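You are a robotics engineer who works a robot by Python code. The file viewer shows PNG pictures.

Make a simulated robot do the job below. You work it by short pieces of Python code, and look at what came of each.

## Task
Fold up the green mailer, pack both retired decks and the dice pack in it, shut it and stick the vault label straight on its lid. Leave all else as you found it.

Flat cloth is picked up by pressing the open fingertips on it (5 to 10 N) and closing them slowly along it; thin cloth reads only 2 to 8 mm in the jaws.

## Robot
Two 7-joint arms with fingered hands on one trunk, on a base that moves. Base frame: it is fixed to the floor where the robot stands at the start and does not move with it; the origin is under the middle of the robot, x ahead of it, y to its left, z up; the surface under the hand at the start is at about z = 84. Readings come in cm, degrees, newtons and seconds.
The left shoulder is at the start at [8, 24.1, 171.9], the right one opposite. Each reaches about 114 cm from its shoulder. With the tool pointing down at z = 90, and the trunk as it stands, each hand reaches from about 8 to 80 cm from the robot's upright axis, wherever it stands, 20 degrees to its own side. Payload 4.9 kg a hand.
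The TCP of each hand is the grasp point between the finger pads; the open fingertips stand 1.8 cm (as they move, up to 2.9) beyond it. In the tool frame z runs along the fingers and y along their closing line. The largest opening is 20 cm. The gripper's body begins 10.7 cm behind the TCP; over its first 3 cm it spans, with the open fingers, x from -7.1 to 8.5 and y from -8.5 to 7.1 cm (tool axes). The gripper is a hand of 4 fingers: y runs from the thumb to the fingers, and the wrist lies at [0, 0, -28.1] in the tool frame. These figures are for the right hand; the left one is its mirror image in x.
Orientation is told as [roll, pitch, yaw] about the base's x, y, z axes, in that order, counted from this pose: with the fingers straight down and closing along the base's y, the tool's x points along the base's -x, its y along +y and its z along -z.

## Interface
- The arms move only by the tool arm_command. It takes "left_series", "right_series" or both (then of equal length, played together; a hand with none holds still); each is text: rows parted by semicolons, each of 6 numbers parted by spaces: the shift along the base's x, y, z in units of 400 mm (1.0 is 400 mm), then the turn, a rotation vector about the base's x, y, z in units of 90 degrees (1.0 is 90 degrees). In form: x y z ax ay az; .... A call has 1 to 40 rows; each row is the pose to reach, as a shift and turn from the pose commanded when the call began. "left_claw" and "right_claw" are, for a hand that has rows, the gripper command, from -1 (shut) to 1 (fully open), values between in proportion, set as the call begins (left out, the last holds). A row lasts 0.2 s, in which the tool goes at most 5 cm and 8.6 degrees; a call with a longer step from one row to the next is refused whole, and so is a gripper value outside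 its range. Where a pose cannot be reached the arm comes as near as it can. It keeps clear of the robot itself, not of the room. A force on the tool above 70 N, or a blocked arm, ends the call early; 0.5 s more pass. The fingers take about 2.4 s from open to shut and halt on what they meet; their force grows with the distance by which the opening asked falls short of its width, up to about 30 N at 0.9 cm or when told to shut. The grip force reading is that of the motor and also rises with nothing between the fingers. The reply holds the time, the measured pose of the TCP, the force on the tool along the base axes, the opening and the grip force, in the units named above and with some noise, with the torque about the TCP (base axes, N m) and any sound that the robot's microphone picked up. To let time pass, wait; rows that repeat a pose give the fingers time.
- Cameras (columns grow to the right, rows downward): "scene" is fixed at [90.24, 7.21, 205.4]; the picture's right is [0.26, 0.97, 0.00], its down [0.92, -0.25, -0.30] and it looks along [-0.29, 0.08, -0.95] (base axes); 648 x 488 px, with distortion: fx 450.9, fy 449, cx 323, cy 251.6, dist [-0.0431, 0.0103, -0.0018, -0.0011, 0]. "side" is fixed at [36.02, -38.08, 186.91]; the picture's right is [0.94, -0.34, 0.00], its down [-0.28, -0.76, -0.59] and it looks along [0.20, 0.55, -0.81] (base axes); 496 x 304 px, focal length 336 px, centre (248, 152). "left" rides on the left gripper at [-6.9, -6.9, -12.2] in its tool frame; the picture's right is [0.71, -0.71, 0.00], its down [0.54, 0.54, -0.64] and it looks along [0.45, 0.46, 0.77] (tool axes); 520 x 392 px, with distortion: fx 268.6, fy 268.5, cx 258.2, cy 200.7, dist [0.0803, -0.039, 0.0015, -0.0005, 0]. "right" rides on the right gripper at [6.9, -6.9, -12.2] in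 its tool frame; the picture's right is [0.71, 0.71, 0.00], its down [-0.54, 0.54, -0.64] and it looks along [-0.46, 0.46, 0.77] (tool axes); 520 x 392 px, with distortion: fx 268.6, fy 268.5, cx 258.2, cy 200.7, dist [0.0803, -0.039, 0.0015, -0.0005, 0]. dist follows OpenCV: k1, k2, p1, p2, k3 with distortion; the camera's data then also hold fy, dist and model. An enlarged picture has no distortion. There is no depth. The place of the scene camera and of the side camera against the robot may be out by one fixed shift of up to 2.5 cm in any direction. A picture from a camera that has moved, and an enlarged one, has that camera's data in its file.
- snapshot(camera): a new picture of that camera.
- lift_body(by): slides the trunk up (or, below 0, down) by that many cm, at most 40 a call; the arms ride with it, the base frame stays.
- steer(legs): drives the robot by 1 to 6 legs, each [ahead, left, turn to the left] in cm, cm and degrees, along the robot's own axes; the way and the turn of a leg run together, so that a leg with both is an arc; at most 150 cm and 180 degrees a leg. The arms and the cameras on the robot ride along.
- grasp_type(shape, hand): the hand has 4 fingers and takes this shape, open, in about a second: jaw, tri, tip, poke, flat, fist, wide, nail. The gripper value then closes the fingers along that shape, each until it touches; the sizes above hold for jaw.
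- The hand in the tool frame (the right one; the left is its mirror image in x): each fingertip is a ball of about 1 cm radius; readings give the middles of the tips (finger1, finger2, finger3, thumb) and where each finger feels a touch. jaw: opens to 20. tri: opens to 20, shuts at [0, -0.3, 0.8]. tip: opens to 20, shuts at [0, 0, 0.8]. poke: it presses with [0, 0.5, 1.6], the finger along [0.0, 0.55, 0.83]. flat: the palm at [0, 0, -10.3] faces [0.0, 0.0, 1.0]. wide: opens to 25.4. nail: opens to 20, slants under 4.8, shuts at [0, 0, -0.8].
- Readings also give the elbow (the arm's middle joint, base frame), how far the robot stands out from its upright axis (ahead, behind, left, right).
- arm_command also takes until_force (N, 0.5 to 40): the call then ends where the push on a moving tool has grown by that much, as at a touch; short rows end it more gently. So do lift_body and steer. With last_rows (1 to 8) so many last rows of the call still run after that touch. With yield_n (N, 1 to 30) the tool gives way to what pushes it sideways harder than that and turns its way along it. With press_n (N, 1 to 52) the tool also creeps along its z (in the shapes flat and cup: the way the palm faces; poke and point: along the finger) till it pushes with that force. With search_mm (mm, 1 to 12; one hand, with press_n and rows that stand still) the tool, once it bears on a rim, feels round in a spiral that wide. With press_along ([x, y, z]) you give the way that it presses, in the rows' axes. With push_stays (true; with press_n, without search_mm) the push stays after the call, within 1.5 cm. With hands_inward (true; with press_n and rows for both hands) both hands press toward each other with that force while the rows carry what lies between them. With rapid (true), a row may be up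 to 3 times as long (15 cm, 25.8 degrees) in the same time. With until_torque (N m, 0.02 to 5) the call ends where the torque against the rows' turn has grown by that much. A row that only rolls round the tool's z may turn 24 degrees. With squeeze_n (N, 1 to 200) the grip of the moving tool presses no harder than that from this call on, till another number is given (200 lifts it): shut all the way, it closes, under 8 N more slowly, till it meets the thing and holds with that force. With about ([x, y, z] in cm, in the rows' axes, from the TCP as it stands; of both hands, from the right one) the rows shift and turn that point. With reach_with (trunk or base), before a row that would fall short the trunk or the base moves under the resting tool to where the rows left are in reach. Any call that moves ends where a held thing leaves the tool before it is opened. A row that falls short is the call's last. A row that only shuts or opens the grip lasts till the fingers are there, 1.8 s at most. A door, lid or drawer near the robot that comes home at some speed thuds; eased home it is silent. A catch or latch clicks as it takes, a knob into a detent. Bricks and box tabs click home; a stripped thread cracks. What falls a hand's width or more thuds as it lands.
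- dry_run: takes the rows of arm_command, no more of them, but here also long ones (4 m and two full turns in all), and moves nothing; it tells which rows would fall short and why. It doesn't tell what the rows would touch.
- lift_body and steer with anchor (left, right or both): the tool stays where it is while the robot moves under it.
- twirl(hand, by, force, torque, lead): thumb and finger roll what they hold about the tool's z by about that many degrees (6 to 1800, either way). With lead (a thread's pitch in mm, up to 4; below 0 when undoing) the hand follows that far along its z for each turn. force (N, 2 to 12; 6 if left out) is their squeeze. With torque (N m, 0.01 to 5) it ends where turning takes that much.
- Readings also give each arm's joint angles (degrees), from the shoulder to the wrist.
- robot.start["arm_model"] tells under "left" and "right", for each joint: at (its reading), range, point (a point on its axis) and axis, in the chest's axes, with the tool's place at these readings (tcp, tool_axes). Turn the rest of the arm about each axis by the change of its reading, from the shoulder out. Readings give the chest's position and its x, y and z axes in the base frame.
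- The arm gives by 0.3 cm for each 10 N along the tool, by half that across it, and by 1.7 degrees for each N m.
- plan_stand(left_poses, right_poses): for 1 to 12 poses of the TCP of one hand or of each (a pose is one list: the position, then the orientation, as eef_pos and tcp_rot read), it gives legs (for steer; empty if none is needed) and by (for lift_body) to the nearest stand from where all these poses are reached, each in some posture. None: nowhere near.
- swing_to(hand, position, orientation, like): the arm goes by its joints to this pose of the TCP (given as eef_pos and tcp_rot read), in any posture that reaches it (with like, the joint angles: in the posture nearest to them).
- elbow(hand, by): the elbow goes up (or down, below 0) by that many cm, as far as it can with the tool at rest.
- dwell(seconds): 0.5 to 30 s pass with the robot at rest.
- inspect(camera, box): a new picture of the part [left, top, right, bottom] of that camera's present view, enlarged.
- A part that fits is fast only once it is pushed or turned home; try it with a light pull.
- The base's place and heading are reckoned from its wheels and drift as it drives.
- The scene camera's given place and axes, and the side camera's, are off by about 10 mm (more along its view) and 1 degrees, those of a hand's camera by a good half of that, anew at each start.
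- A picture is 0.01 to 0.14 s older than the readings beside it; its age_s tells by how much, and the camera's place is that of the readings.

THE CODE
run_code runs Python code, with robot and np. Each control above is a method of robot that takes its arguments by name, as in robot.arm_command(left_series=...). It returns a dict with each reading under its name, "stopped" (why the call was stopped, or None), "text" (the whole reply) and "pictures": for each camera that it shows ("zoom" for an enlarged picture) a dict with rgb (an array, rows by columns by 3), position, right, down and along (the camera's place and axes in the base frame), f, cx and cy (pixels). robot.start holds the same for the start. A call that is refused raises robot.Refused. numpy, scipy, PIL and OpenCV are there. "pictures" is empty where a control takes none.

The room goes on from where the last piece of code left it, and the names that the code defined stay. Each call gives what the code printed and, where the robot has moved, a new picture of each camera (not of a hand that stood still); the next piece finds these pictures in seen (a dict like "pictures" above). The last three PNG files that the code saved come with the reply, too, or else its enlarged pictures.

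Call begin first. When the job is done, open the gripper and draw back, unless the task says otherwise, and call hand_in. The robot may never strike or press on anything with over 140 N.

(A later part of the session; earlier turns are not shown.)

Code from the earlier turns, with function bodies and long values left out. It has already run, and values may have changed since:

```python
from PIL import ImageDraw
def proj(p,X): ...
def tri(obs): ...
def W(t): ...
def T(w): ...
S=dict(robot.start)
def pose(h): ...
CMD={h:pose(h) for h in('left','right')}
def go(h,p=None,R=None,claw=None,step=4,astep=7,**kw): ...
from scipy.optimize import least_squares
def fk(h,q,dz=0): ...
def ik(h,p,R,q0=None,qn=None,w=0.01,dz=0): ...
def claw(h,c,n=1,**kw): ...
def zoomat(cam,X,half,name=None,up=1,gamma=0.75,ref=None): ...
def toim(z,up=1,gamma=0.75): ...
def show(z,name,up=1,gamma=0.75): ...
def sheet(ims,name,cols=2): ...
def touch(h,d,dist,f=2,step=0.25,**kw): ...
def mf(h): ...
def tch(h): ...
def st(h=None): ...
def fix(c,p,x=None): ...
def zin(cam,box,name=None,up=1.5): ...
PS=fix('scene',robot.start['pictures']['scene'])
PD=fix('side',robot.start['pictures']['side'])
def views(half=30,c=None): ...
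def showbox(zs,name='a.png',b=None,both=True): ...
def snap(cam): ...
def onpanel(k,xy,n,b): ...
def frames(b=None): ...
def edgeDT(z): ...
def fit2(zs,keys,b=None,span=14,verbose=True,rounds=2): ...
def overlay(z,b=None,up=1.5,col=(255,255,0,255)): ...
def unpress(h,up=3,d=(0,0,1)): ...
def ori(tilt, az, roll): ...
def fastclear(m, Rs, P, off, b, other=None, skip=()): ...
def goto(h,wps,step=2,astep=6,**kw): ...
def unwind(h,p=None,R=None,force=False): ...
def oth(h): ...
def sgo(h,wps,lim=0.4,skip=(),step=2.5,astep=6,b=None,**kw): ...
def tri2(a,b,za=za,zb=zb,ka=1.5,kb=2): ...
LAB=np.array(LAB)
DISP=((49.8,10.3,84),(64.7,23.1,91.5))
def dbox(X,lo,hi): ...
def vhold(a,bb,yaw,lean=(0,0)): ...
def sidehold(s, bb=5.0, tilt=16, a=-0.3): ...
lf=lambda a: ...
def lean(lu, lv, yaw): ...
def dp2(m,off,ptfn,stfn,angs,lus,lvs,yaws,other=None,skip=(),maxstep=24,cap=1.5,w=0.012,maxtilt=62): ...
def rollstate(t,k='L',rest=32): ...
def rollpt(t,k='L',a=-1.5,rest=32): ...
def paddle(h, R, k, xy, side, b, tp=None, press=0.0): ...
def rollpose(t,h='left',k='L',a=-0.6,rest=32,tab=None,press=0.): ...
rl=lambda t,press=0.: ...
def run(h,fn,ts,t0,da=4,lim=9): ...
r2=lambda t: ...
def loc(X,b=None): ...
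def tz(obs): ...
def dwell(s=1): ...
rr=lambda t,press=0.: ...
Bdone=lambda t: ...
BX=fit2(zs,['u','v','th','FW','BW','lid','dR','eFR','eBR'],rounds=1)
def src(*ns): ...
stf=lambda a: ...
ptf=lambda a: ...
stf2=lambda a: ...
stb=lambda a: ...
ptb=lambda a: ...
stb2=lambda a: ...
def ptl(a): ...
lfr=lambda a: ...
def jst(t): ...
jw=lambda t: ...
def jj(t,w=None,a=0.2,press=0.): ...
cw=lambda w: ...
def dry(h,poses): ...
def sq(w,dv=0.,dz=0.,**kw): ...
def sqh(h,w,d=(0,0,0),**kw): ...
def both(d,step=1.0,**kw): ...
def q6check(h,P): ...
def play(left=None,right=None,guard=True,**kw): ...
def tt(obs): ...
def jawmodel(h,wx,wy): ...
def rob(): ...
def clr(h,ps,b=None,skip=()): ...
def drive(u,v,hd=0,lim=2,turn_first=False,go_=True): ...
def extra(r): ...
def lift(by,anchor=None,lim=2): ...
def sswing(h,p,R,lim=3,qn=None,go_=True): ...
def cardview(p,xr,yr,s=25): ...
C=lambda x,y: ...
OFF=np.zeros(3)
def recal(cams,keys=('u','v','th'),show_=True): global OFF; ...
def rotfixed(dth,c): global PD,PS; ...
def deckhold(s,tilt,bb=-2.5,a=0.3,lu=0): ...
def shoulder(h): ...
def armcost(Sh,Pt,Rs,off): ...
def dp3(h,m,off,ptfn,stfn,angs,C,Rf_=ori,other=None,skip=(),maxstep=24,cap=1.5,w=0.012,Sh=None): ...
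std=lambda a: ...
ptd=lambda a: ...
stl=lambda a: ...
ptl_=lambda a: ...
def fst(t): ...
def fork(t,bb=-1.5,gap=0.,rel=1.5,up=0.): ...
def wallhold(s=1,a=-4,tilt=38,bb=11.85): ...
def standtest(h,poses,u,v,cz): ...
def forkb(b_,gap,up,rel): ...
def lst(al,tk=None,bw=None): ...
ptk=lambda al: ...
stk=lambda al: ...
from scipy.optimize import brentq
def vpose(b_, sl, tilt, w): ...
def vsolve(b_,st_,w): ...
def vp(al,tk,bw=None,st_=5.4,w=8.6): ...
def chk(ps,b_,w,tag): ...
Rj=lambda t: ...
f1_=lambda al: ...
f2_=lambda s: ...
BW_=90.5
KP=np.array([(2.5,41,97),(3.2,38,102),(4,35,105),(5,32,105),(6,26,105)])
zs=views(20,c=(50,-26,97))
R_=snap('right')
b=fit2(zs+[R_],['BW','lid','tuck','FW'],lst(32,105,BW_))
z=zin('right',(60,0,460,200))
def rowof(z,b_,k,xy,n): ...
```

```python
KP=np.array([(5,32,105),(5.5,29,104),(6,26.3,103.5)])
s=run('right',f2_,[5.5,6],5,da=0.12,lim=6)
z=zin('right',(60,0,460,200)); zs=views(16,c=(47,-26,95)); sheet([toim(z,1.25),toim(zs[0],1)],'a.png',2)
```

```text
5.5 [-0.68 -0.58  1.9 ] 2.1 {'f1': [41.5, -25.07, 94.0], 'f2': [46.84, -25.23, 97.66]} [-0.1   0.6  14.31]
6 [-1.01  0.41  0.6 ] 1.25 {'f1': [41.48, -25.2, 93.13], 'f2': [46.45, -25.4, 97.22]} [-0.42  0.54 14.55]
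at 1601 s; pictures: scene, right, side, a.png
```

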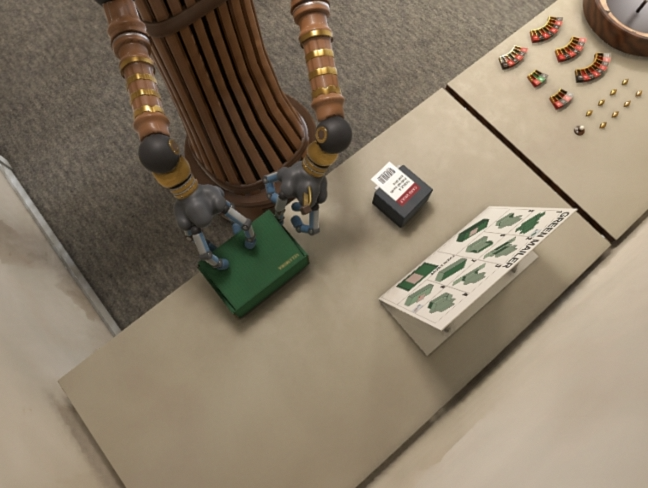

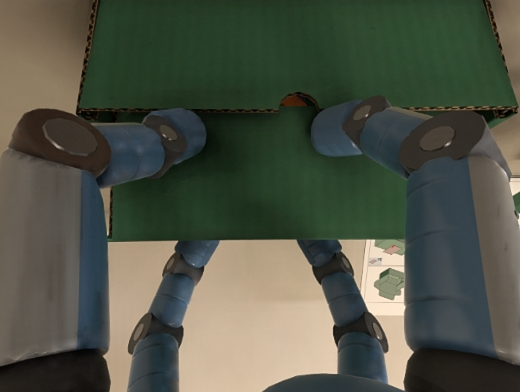

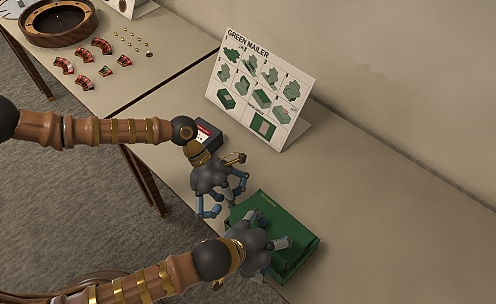

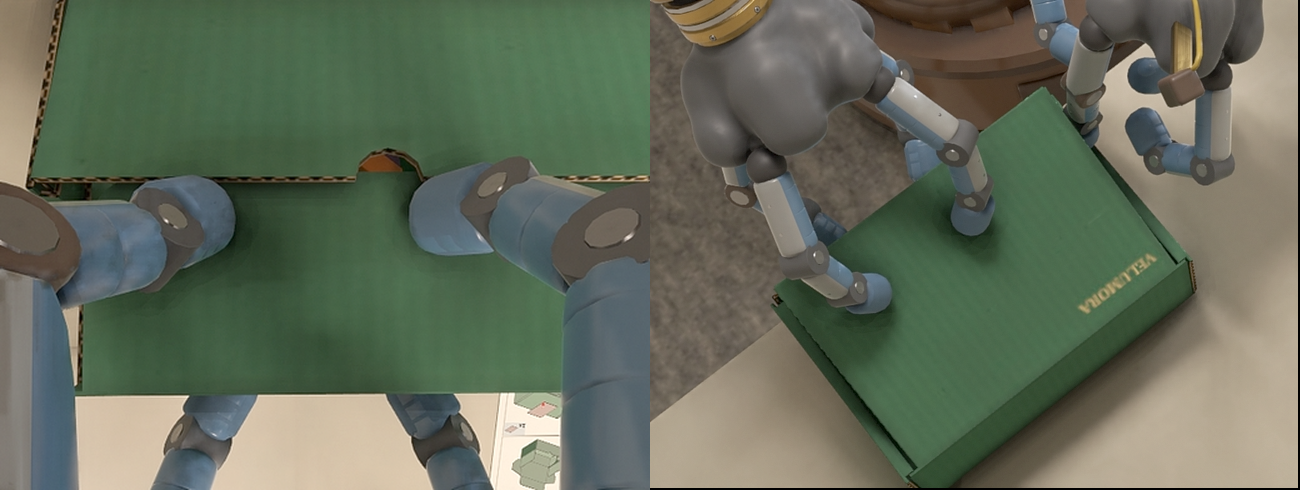

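```python
def tk_for(al,atip=-7.45):
    return brentq(lambda tk:loc(onpanel('tuck',(7.5,0),-.135,lst(al,tk,BW_)))[0]-atip,70,125)
print([(al,round(tk_for(al),1)) for al in(26,22,18,12,6,0)])
g=lambda al:vp(al,min(103.5,tk_for(al)),BW_,st_=np.interp(al,[21.5,26.3],[4.15,5.4]))
for al in(24,21.5): chk(g(al),lst(al,tk_for(al),BW_),8.6,al)
t=run('right',g,[24,21.5],26.3,da=0.8,lim=6)
sl0,tl0=vsolve(lst(21.5,min(103.5,tk_for(21.5)),BW_),4.15,8.6); print(sl0,tl0)
g2=lambda al:vpose(lst(al,90,BW_),sl0,np.interp(al,[0,8,15,19.5,21.5],[0,6,18,30,tl0]),8.6)
for al in(19.5,15,8,0): chk(g2(al),dict(lst(al,tk_for(al,-8.2),BW_),FW=83),8.6,al)
t=run('right',g2,[19,15,10],21.5,da=0.8,lim=7)
zs=views(16,c=(47,-26,93)); R_=snap('right'); b=fit2(zs+[R_],['BW','lid','FW'],lst(10,92,BW_)); showbox([zs[0],R_],b=b)
```

```text
[(26, 104.4), (22, 103.6), (18, 102.4), (12, 99.4), (6, 95.3), (0, 89.9)]
24 [ 43.2 -29.3  96.2] {'FW': (0.4, 'f1T'), 'lid': (0.6, 'f2d'), 'tuck': (0.7, 'f1d')}
21.5 [ 43.5 -29.3  95.9] {'FW': (0.4, 'f1T'), 'lid': (0.7, 'f2d'), 'tuck': (0.6, 'thd')}
24 [-2.14 -0.05  1.39] 2.55 {'f1': [41.44, -25.16, 92.92], 'f2': [47.09, -25.2, 96.14]} [-0.33  0.14 14.48]
21.5 [-2.35 -0.62  1.98] 3.14 {'f1': [41.41, -25.09, 92.83], 'f2': [47.32, -25.22, 95.7]} [ 0.3   1.61 14.67]
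4.975934906681382 25.2572759753937
19.5 [ 43.4 -29.3  95.3] {'FW': (-0.2, 'f1T'), 'lid': (0.7, 'f2d'), 'tuck': (-0.0, 'thd')}
15 [ 42.9 -29.3  95.4] {'FW': (0.3, 'f1T'), 'lid': (0.8, 'f3d'), 'tuck': (1.0, 'f1d')}
8 [ 42.5 -29.3  95. ] {'FW': (0.9, 'f1T'), 'lid': (0.7, 'f3d')}
0 [ 42.4 -29.3  94.1] {'FW': (0.7, 'thT'), 'lid': (0.7, 'f2d')}
19 [-1.35  0.71  9.52] 9.64 {'f1': [41.45, -25.47, 92.55], 'th': [40.45, -32.82, 92.28]} [-0.34  1.04 15.38]
force high
fit {'BW': 90.3, 'lid': 69.8, 'FW': 86.1} inl 0.76
at 1607 s; pictures: scene, right, side, a.png
```

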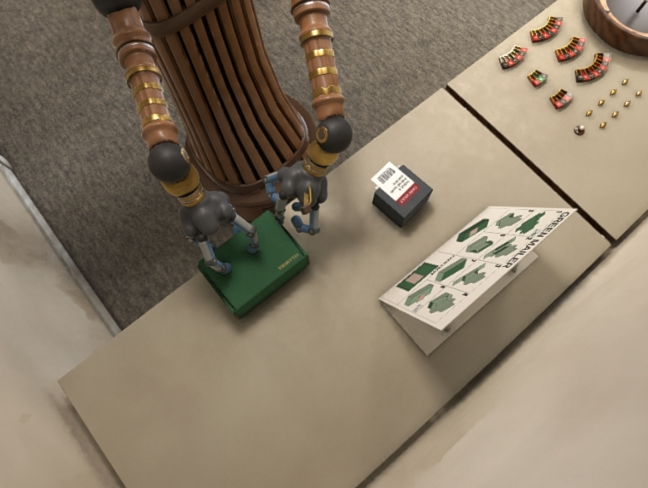

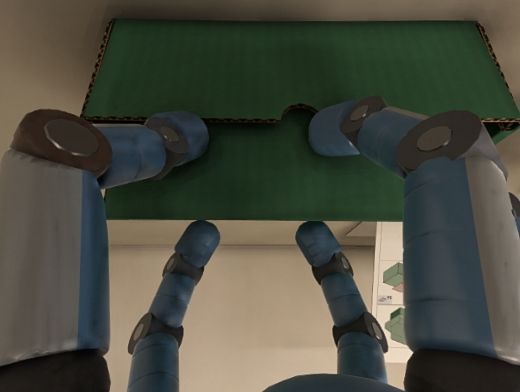

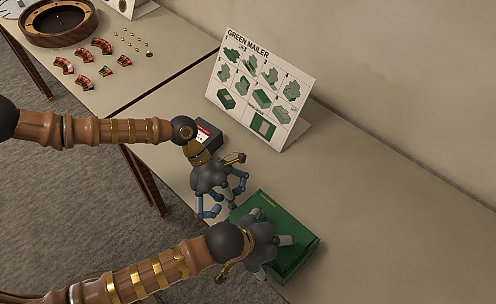

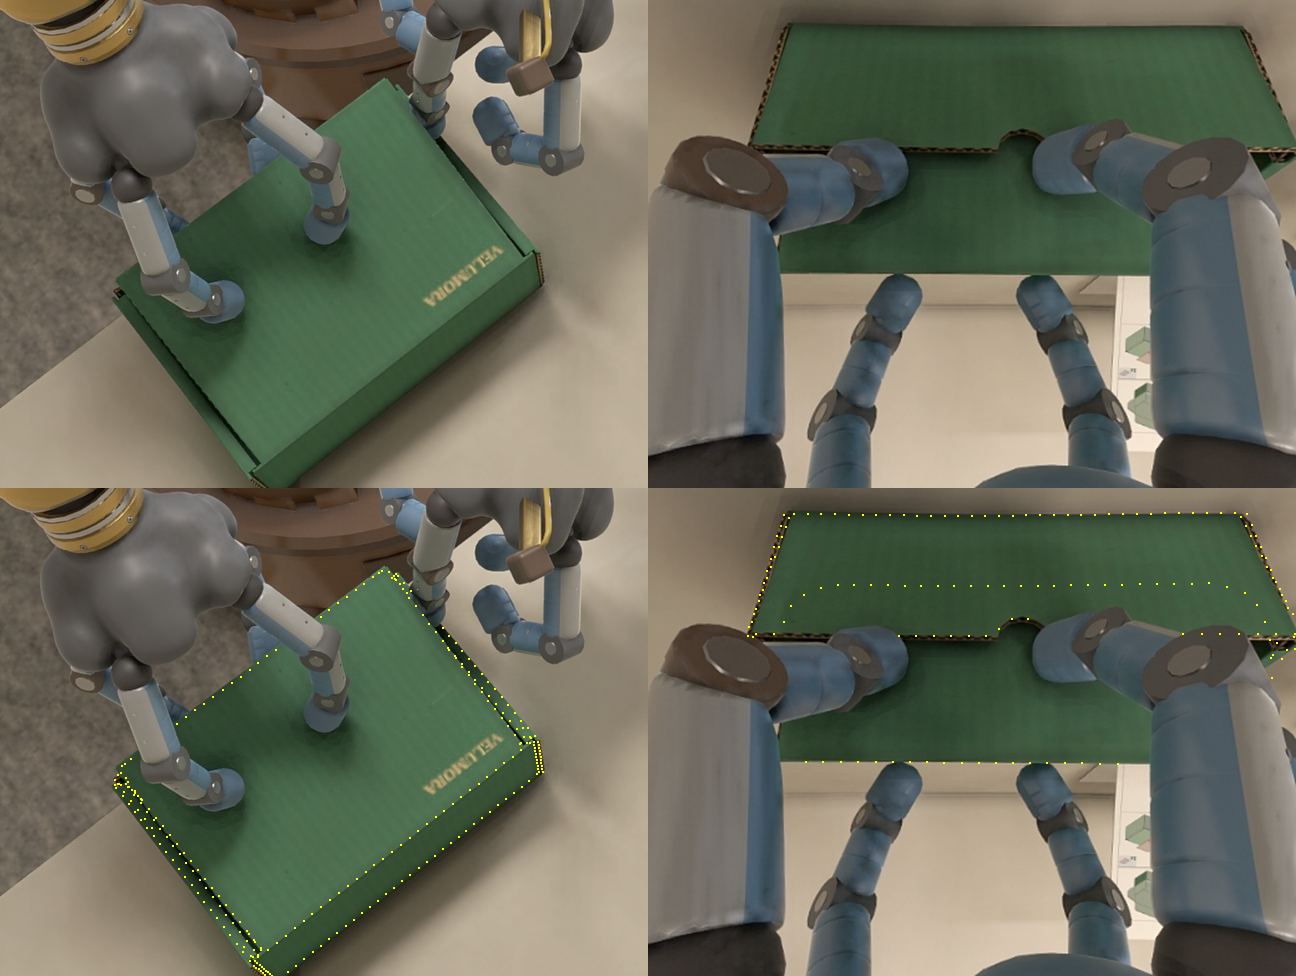

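```python
go('right',*vpose(lst(19,90,BW_),sl0,16,8.6),step=0.4,astep=2); dwell(.6); print(mf('right').round(1),tch('right'))
g2=lambda al:vpose(lst(al,90,BW_),sl0,np.interp(al,[0,8,19],[-2,3,16]),8.6)
for al in(19,15,8,0,-2): chk(g2(al),dict(lst(al,tk_for(al,-8.0),BW_),FW=84),8.6,al)
t=run('right',g2,[15,10,5,2,0],19,da=0.8,lim=9)
zs=views(16,c=(47,-26,93)); R_=snap('right'); b=fit2(zs+[R_],['BW','lid','FW'],lst(0,90,BW_)); showbox([zs[0],R_],b=b)
```

```text
[ 0.1  0.  -0.1] None
19 [ 43.2 -29.3  96.2] {'FW': (1.2, 'f1T'), 'lid': (0.7, 'f2d'), 'tuck': (1.0, 'f1d')}
15 [ 42.9 -29.3  95.8] {'FW': (1.2, 'f1T'), 'lid': (0.8, 'f2d'), 'tuck': (1.3, 'f1d')}
8 [ 42.6 -29.3  95.2] {'FW': (1.3, 'thT'), 'lid': (0.7, 'f2d')}
0 [ 42.4 -29.3  94.2] {'FW': (0.9, 'thT'), 'lid': (0.7, 'f2d')}
-2 [ 42.3 -29.3  93.9] {'FW': (0.7, 'thT'), 'lid': (0.6, 'f2d')}
15 [ 0.58 -0.8   2.55] 2.73 {'f2': [46.7, -25.34, 94.58]} [-0.3   0.63 14.55]
10 [ 0.34 -0.14  1.93] 1.97 {'f3': [46.13, -33.5, 93.95]} [ 0.15  0.58 14.73]
5 [ 0.66 -0.13  1.17] 1.35 {'f2': [45.79, -25.19, 93.2]} [-0.39  0.4  14.32]
2 [0.36 0.39 1.53] 1.62 {'f3': [45.83, -33.23, 92.48]} [-0.42  0.21 14.32]
0 [-0.    0.09  1.4 ] 1.4 {'f3': [46.37, -32.7, 92.32]} [-0.47  0.02 15.96]
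fit {'BW': 91.3, 'lid': 89.9, 'FW': 88.0} inl 0.75
at 1619 s; pictures: scene, right, side, a.png
```

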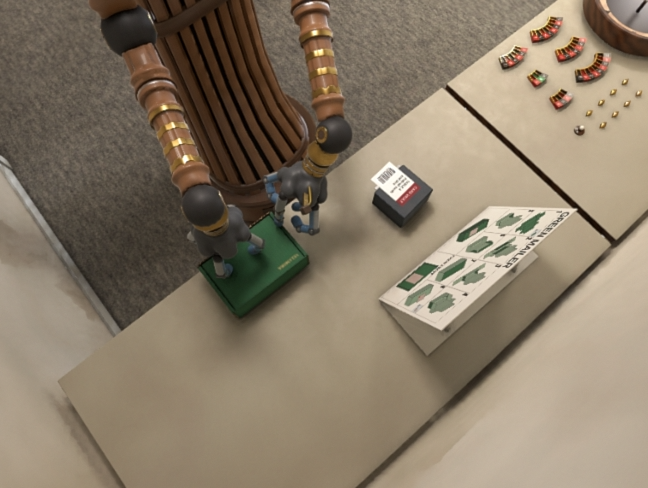

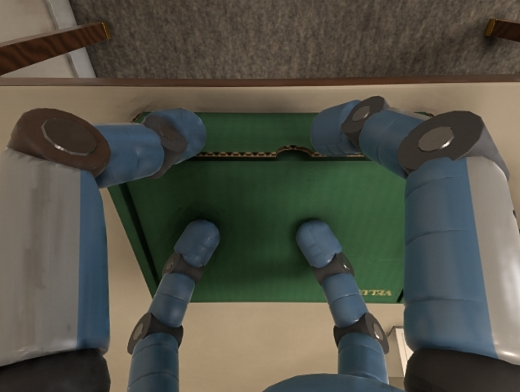

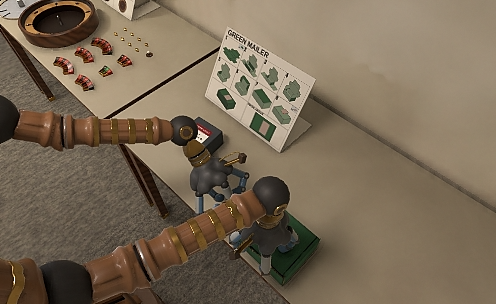

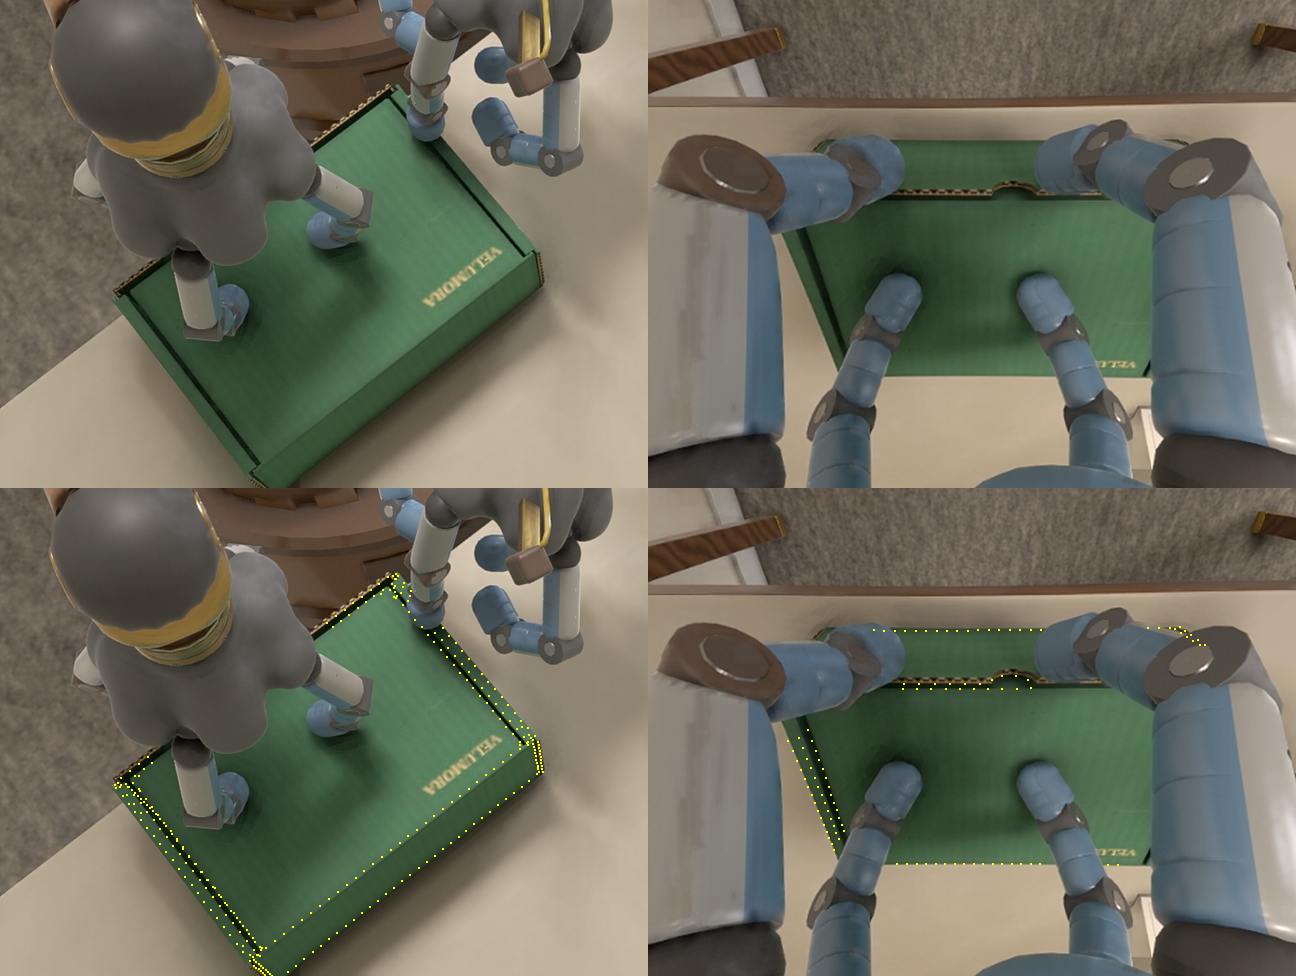

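```python
touch('right',(0,0,-1),1.2,f=4,step=0.15); dwell(1.5); st('right')
p,R=CMD['right']
for dz in(0.2,0.4,0.6,0.9,1.3):
    go('right',p+[0,0,dz],step=0.1); dwell(.6); print(dz,mf('right').round(1),tch('right'))
go('right',p+[-3,0,5],lean(-25,0,-46),step=1); dwell(2)
zs=views(16,c=(47,-26,93)); R_=snap('right'); L=snap('left'); b=fit2(zs+[R_],['BW','lid','FW'],lst(0,90,BW_),span=8); showbox([zs[0],R_],b=b); show(L,'b.png')
```

```text
>> stopped in row 4 (right hand): the force on the tool changed by as much as was asked; the commanded pose now lies on the row's line, as far along as the tool got
R p [ 42.53 -29.3   94.09] rpy [ -1.3   1.3 -46.2] F [-0.17  0.28  1.99] w 8.61 gf 0.1 elb [  4. -18. 128.] q [ 17  10  -1  78   0 -90 -60] {'f2': [46.53, -26.16, 91.93], 'f3': [46.51, -32.63, 92.01]}
0.2 [ 0.1  0.2 -0.1] None
0.4 [ 0.1 -0.3 -0.2] None
0.6 [-0.1  0.  -0.5] None
0.9 [0.2 0.1 0.2] None
1.3 [-0.1 -0.2 -0. ] None
fit {'BW': 90.3, 'lid': 89.8, 'FW': 87.9} inl 0.82
at 1633 s; pictures: scene, right, side, a.png, b.png
```

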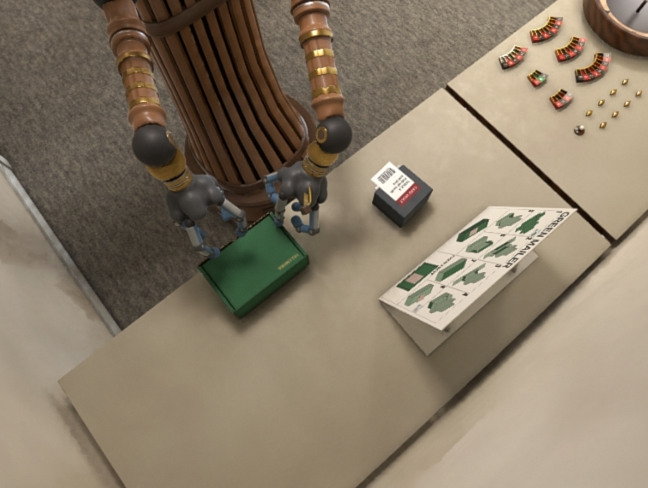

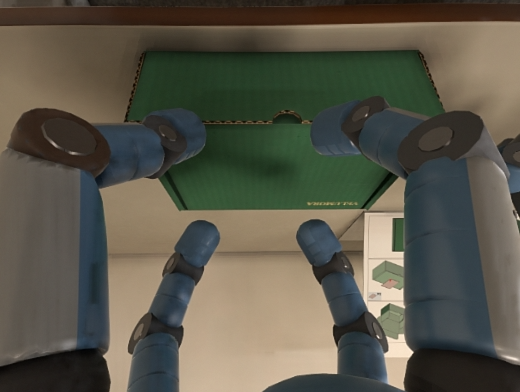

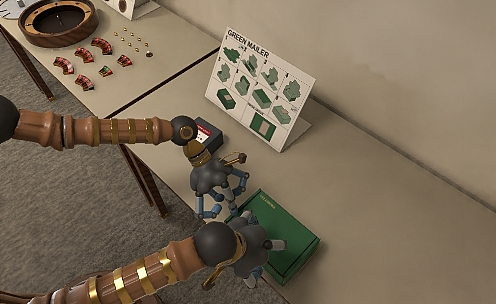

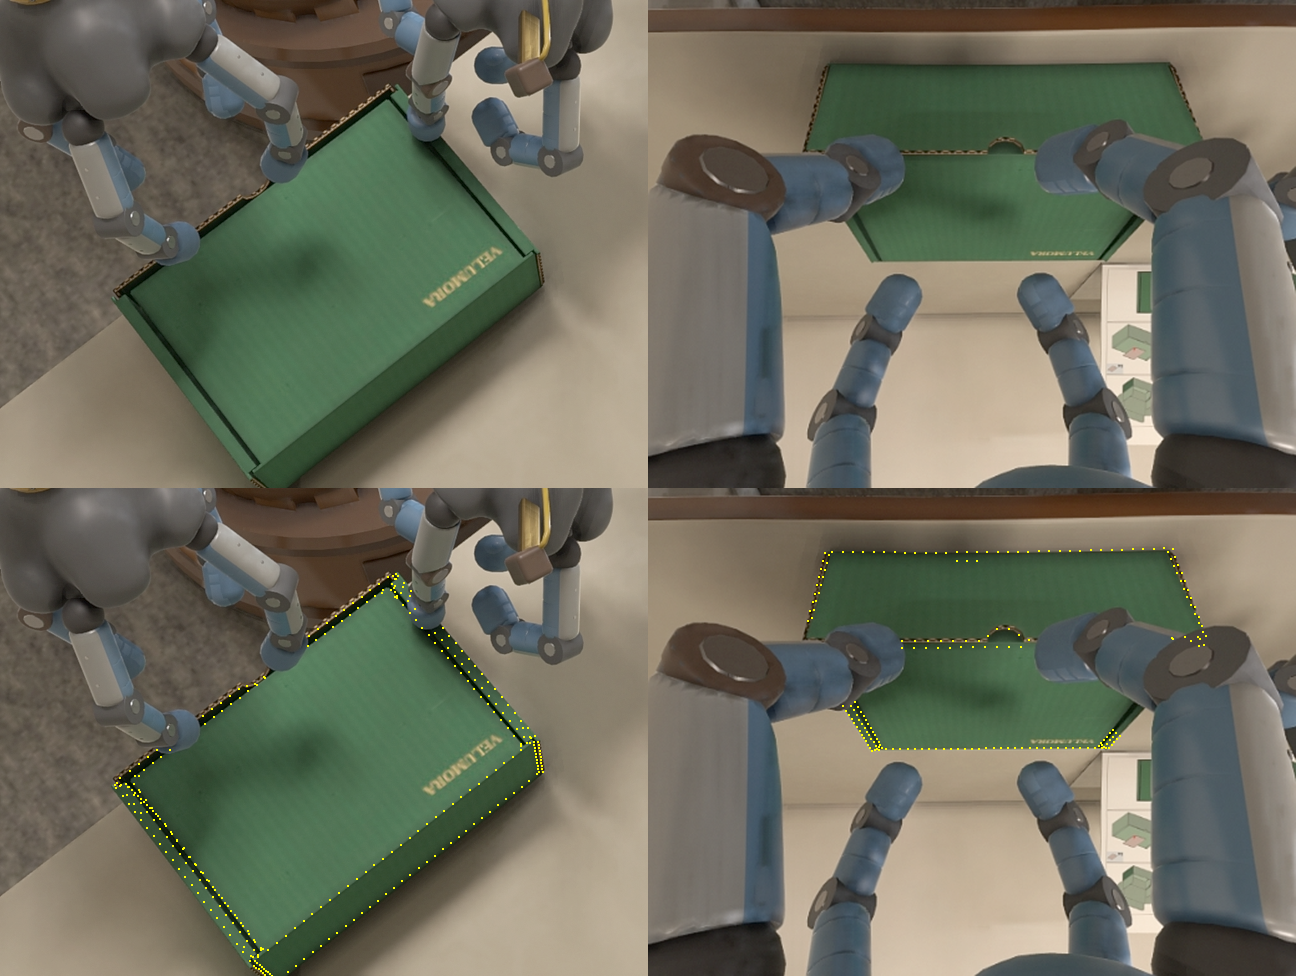

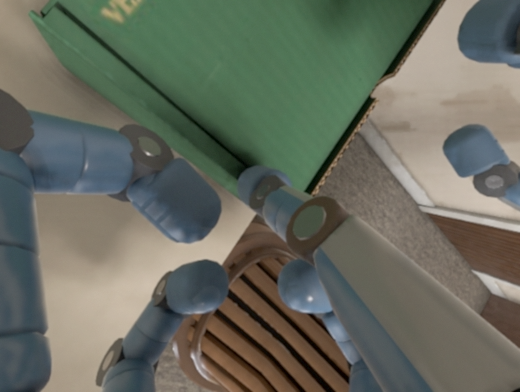

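```python
BX.update(BW=90.3,lid=90.3,FW=87.9,tuck=90,dL=89,dR=89)
unpress('left',up=2); p,R=CMD['left']
go('left',p+[-2,6,8],step=2)
dwell(6)
zs=views(16,c=(48,-27,92)); R_=snap('right'); b=fit2(zs+[R_],['u','v','th','BW','lid','FW'],span=6); showbox(zs,b=b)
z=zin('right',(140,60,400,230),'b.png',up=2)
```

```text
fit {'u': 48.4, 'v': -27.1, 'th': -1.4, 'BW': 90.4, 'lid': 89.7, 'FW': 88.0} inl 0.84
at 1642 s; pictures: scene, left, side, a.png, b.png
```

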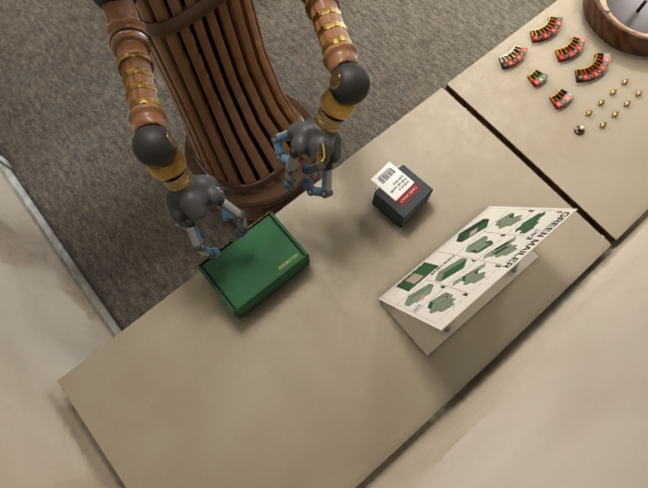

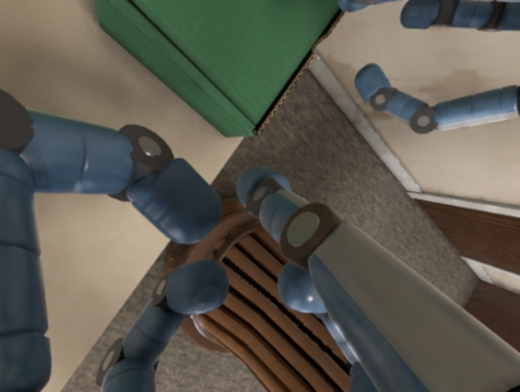

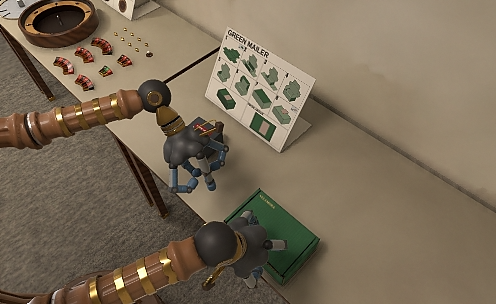

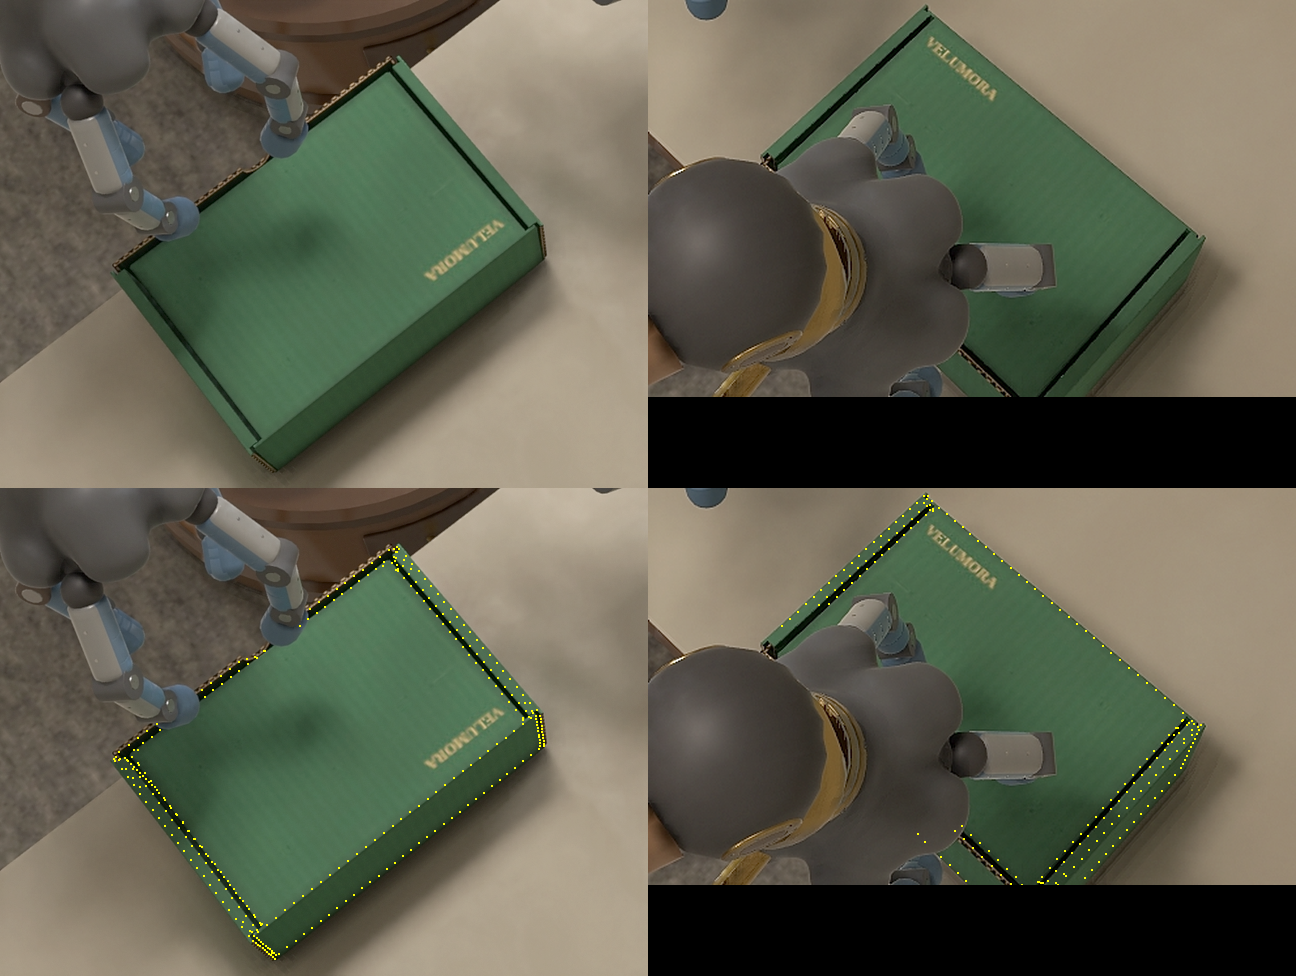

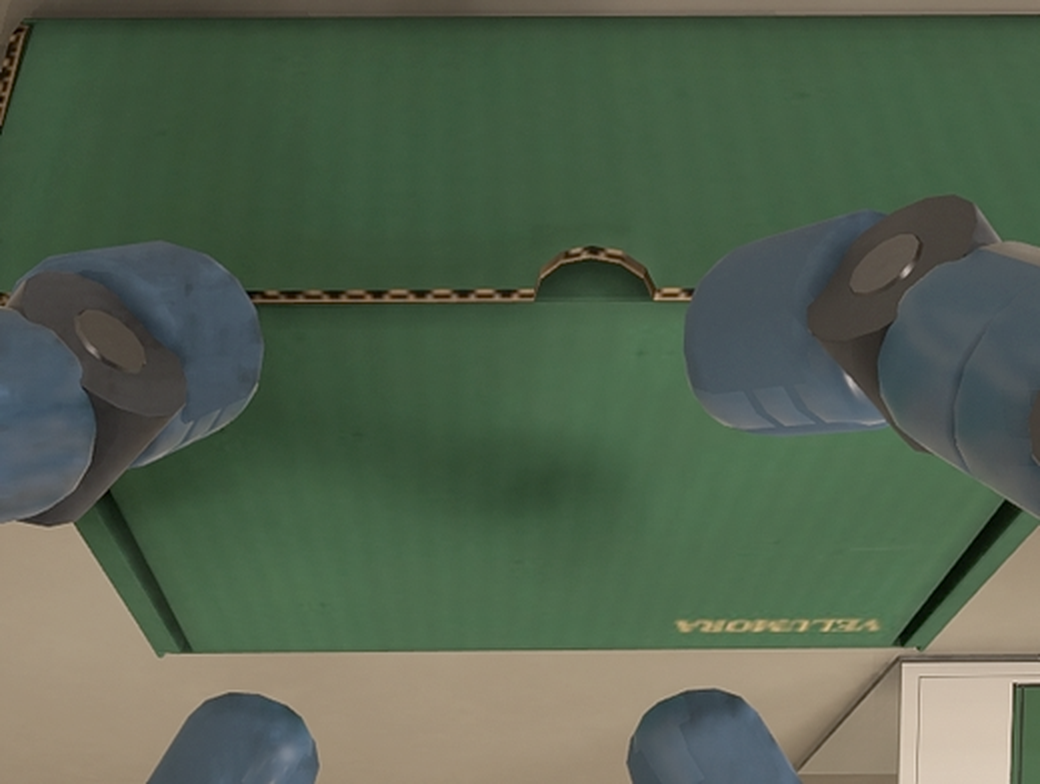

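```python
BX.update({k:b[k] for k in('u','v','th','BW','lid','FW')})
print(LAB,DISP,OFF)
sgo('right',[(np.array([38,-29,106.]),lean(-25,0,-46))],step=2)
sswing('left',(42,36,118),lean(-25,0,-135),qn=np.array([0,15,0,90,0,-85,-45.]))
drive(-27,24,0)
claw('right',-1,n=6,squeeze_n=10); dwell(.6); print(S['right_fingertips'],S['right_gripper_width'],S['right_finger_force'],S['last'].get('right_touch'))
R_=snap('right'); show(R_,'b.png')
claw('right',cw(5),n=3)
for u,v,cz in((-27,24,158),(-27,24,155),(-30,24,155)):
    for q0 in([0,10,0,60,0,40,45],[0,10,0,60,150,-40,-110]):
        c=rob(); q,e=ik('right',np.array([51,14.5,91.3])-[u-c[0],v-c[1],0],ori(90,185,45),q0=np.array(q0,float),dz=cz-S['chest position'][2]); print((u,v,cz),q.round(),round(e,2),fk('right',q,cz-S['chest position'][2])[2][3].round())
```

```text
[[49.9  19.68 91.34]
 [50.65 12.21 91.33]
 [61.81 13.23 91.37]
 [61.15 20.72 91.26]] ((49.8, 10.3, 84), (64.7, 23.1, 91.5)) [-0.06 -1.46  0.  ]
swing left [  2.  -5.   2. 125.   2. -95. -48.] err 0.01 clear (11.5, 'disp', 'f2m') elbow v 27
[]
L p [ 42.    36.06 117.91] rpy [  18.3   17.2 -132.1] F [ 1.14 -0.86  1.3 ] w 0.01 gf 0.2 elb [ -8.  34. 126.] q [  1  -5   2 126   2 -95 -48] 
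drive clearance (11.9, 'FW', 'f1T', 'right') [[-11.1, 14.2, 0.0]]
at [-26.94  24.21  -0.4 ] []
[[1.1, -0.09, 1.0], [0.01, 1.06, 0.95], [-1.02, -0.02, 1.01], [0.03, -1.13, 0.85]] 0.02 9.9 None
(-27, 24, 158) [-11.   7.  -7.  56.  26.  30.  23.] 0.01 [-10.   2. 114.]
(-27, 24, 158) [ -66.   13.   70.   56.  163.  -29. -133.] 0.11 [-11.   9. 115.]
(-27, 24, 155) [-10.   4.  -7.  64.  29.  25.  18.] 0.01 [-12.   2. 111.]
(-27, 24, 155) [ -78.   12.   80.   64.  163.  -24. -132.] 0.12 [-13.   9. 111.]
(-30, 24, 155) [-11.   8.  -6.  59.  27.  26.  21.] 0.01 [ -9.   2. 111.]
(-30, 24, 155) [ -60.   14.   63.   58.  163.  -25. -132.] 0.09 [-10.   9. 112.]
at 1657 s; pictures: scene, right, left, side, b.png
```

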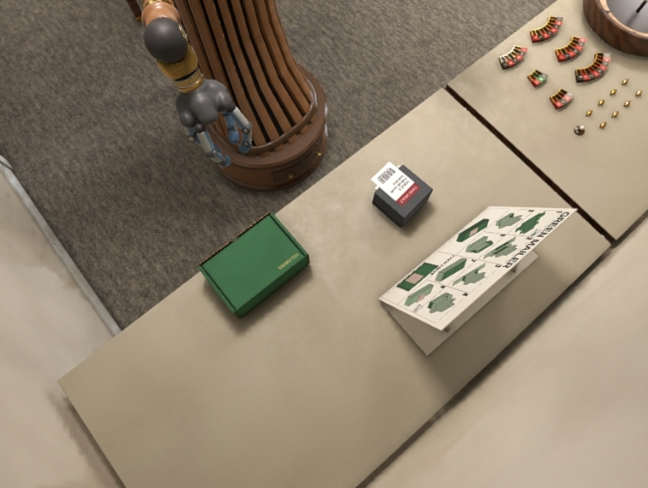

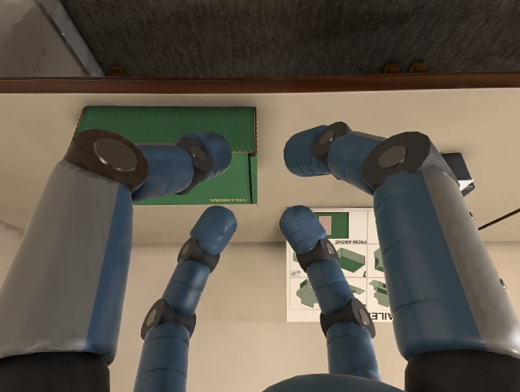

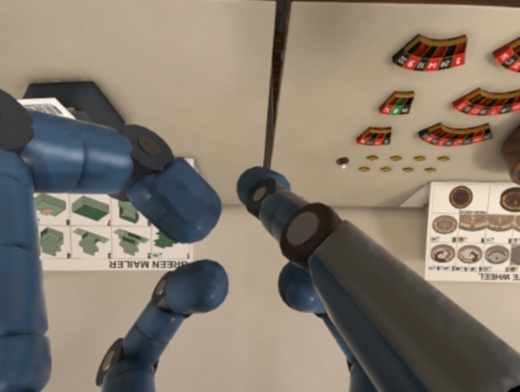

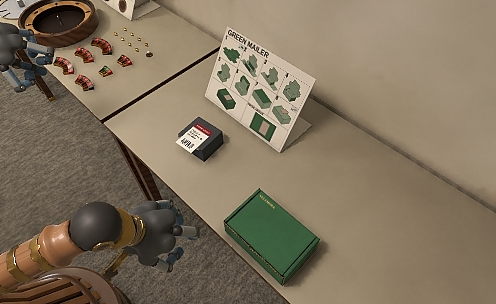

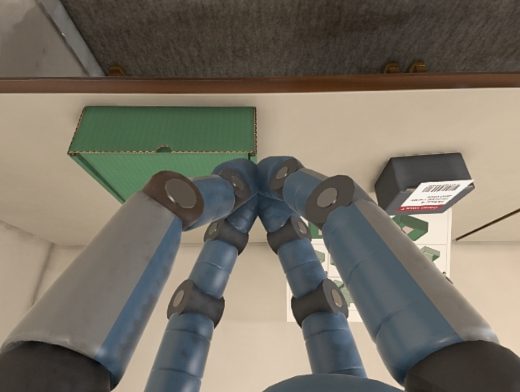

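```python
RLab=ori(90,184.7,45)
sswing('right',(44.5,14.0,106),RLab,qn=np.array([-11,5,-7,60,26,30,23.]))
lift(-13,lim=1)
st()
R_=snap('right')
zs=[fix('scene',zoomat('scene',(55,14.5,91),10,ref=PS)),fix('side',zoomat('side',(55,14.5,91),9,ref=PD))]
sheet([toim(zs[0],1),toim(zs[1],1.3)],'a.png',2)
z=zin('right',(130,40,390,236),'b.png',up=2)
```

```text
swing right [-11.  -4.  -7.  70.  29.  27.  18.] err 0.01 clear (7.699999999999999, 'disp', 'thd') elbow v 0
[]
R p [ 44.55  14.09 105.89] rpy [ 89.8  44.8 -85.5] F [ 0.51 -0.79 -0.6 ] w 4.95 gf 0.0 elb [-18.   1. 126.] q [-14  -4  -4  71  30  26  17] 
chest 158.32 []
L p [ 31.01  50.19 105.1 ] rpy [  18.4   17.3 -132.5] F [-0.85  0.07 -0.6 ] w 0.01 gf 0.1 elb [-19.  49. 113.] q [  0  -5   3 126   2 -95 -48] 
R p [44.34 13.91 93.  ] rpy [ 89.8  44.8 -85.5] F [0. 0. 0.] w 4.95 gf 0.1 elb [-18.   1. 113.] q [-11  -4  -7  71  29  26  18]
at 1664 s; pictures: scene, right, left, side, a.png, b.png
```

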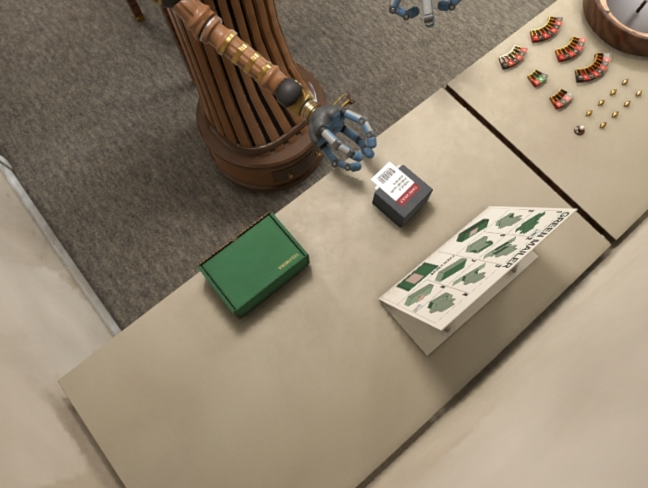

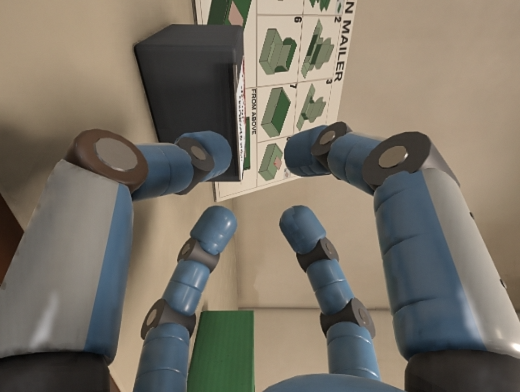

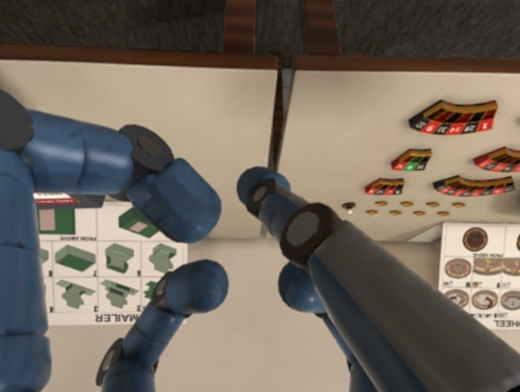

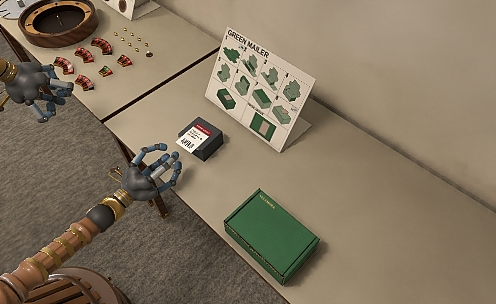

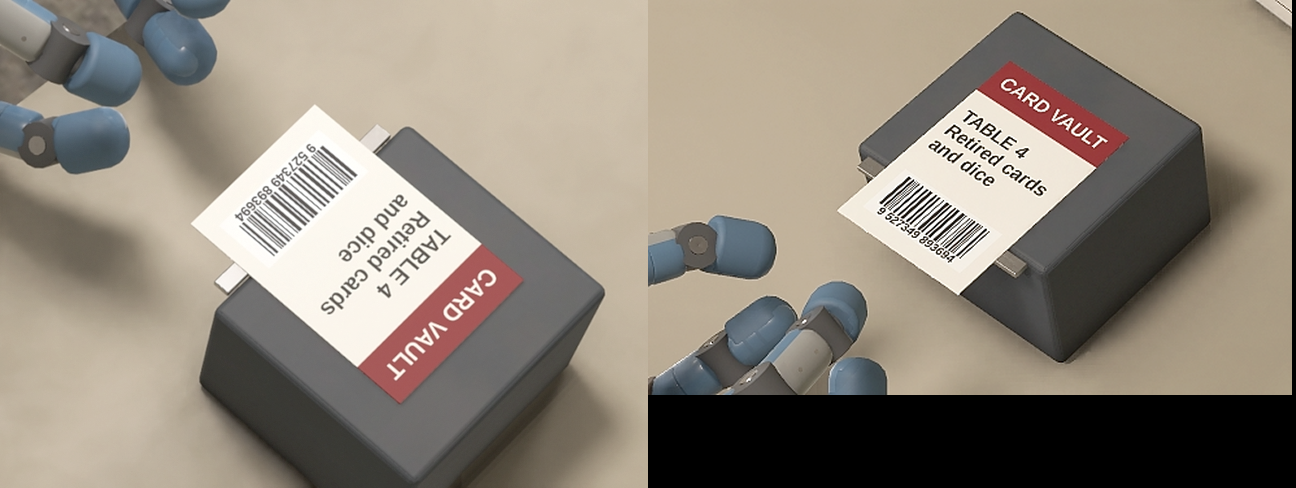

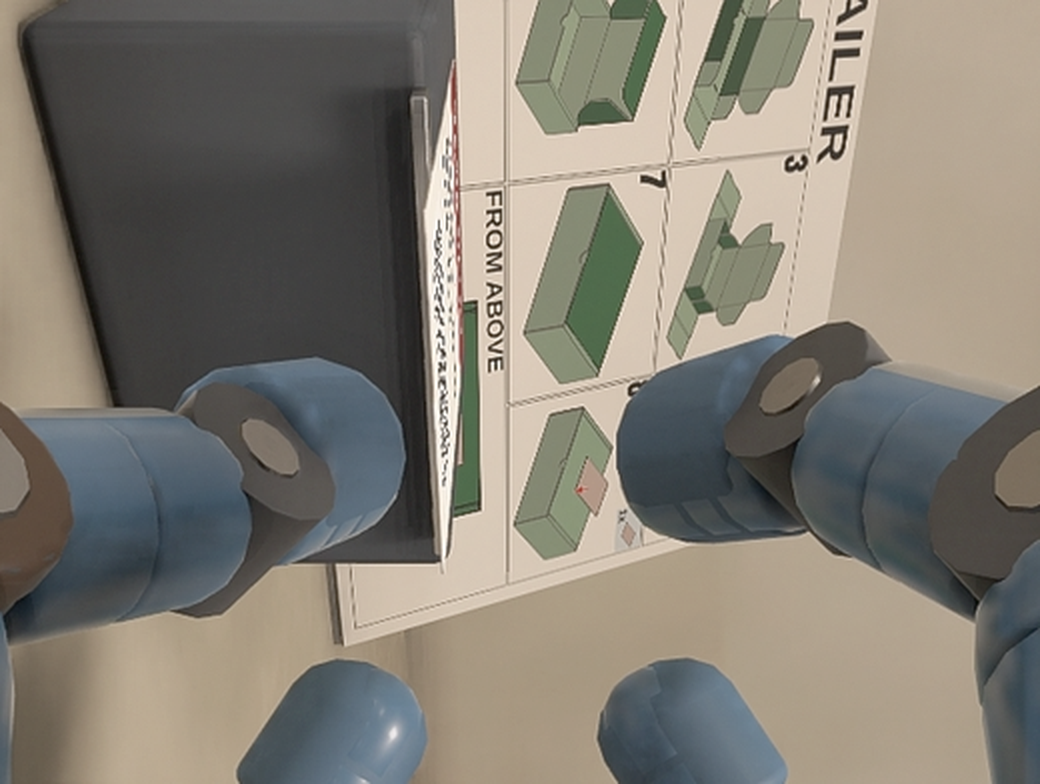

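```python
def tk_(obs):
    X,r=tri([(z_,(np.array(uv,float)+.5)/k-.5) for z_,uv,k in obs]); return T(X),r
sc=[(315,105),(191,222),(402,404),(524,280)]; sd=[(837-648,209),(960-648,295),(1129-648,139),(1011-648,62)]
LB=np.array([tk_([(zs[0],a,1),(zs[1],c_,1.3)])[0] for a,c_ in zip(sc,sd)]); print(LB.round(2))
for X,uv in zip(LB[[0,1,3]],((424,255),(442,572),(454,62))): print(uv,(proj(z,W(X))*2).round())
def resid(d): return np.concatenate([proj(z,W(X+d))*2-uv for X,uv in zip(LB[[0,1,3]],((424,255),(442,572),(454,62)))]+[d*3])
s_=least_squares(resid,np.zeros(3)); print('shift',s_.x.round(2),s_.fun.round(1))
p,R=pose('right'); TP=np.array(S['right_fingertips'])@R.T+p
ims=[]
for z_,k in((zs[0],1),(zs[1],1.3)):
    I=toim(z_,k); d=ImageDraw.Draw(I)
    for X in TP:
        c_=proj(z_,W(X))*k; r_=z_['f']/np.linalg.norm(W(X)-z_['position'])*k; d.ellipse([c_[0]-r_,c_[1]-r_,c_[0]+r_,c_[1]+r_],outline='yellow')
    ims.append(I)
sheet(ims,'a.png',2)
```

```text
[[50.36 18.17 91.43]
 [50.94 10.68 91.46]
 [62.17 11.79 91.13]
 [61.54 19.13 91.26]]
(424, 255) [398. 230.]
(442, 572) [425. 593.]
(454, 62) [430.  68.]
shift [ 1.2  -0.42  0.35] [  1.8 -18.7   3.5   8.   -6.7  17.8   3.6  -1.3   1.1]
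at 1664 s; pictures: a.png
```

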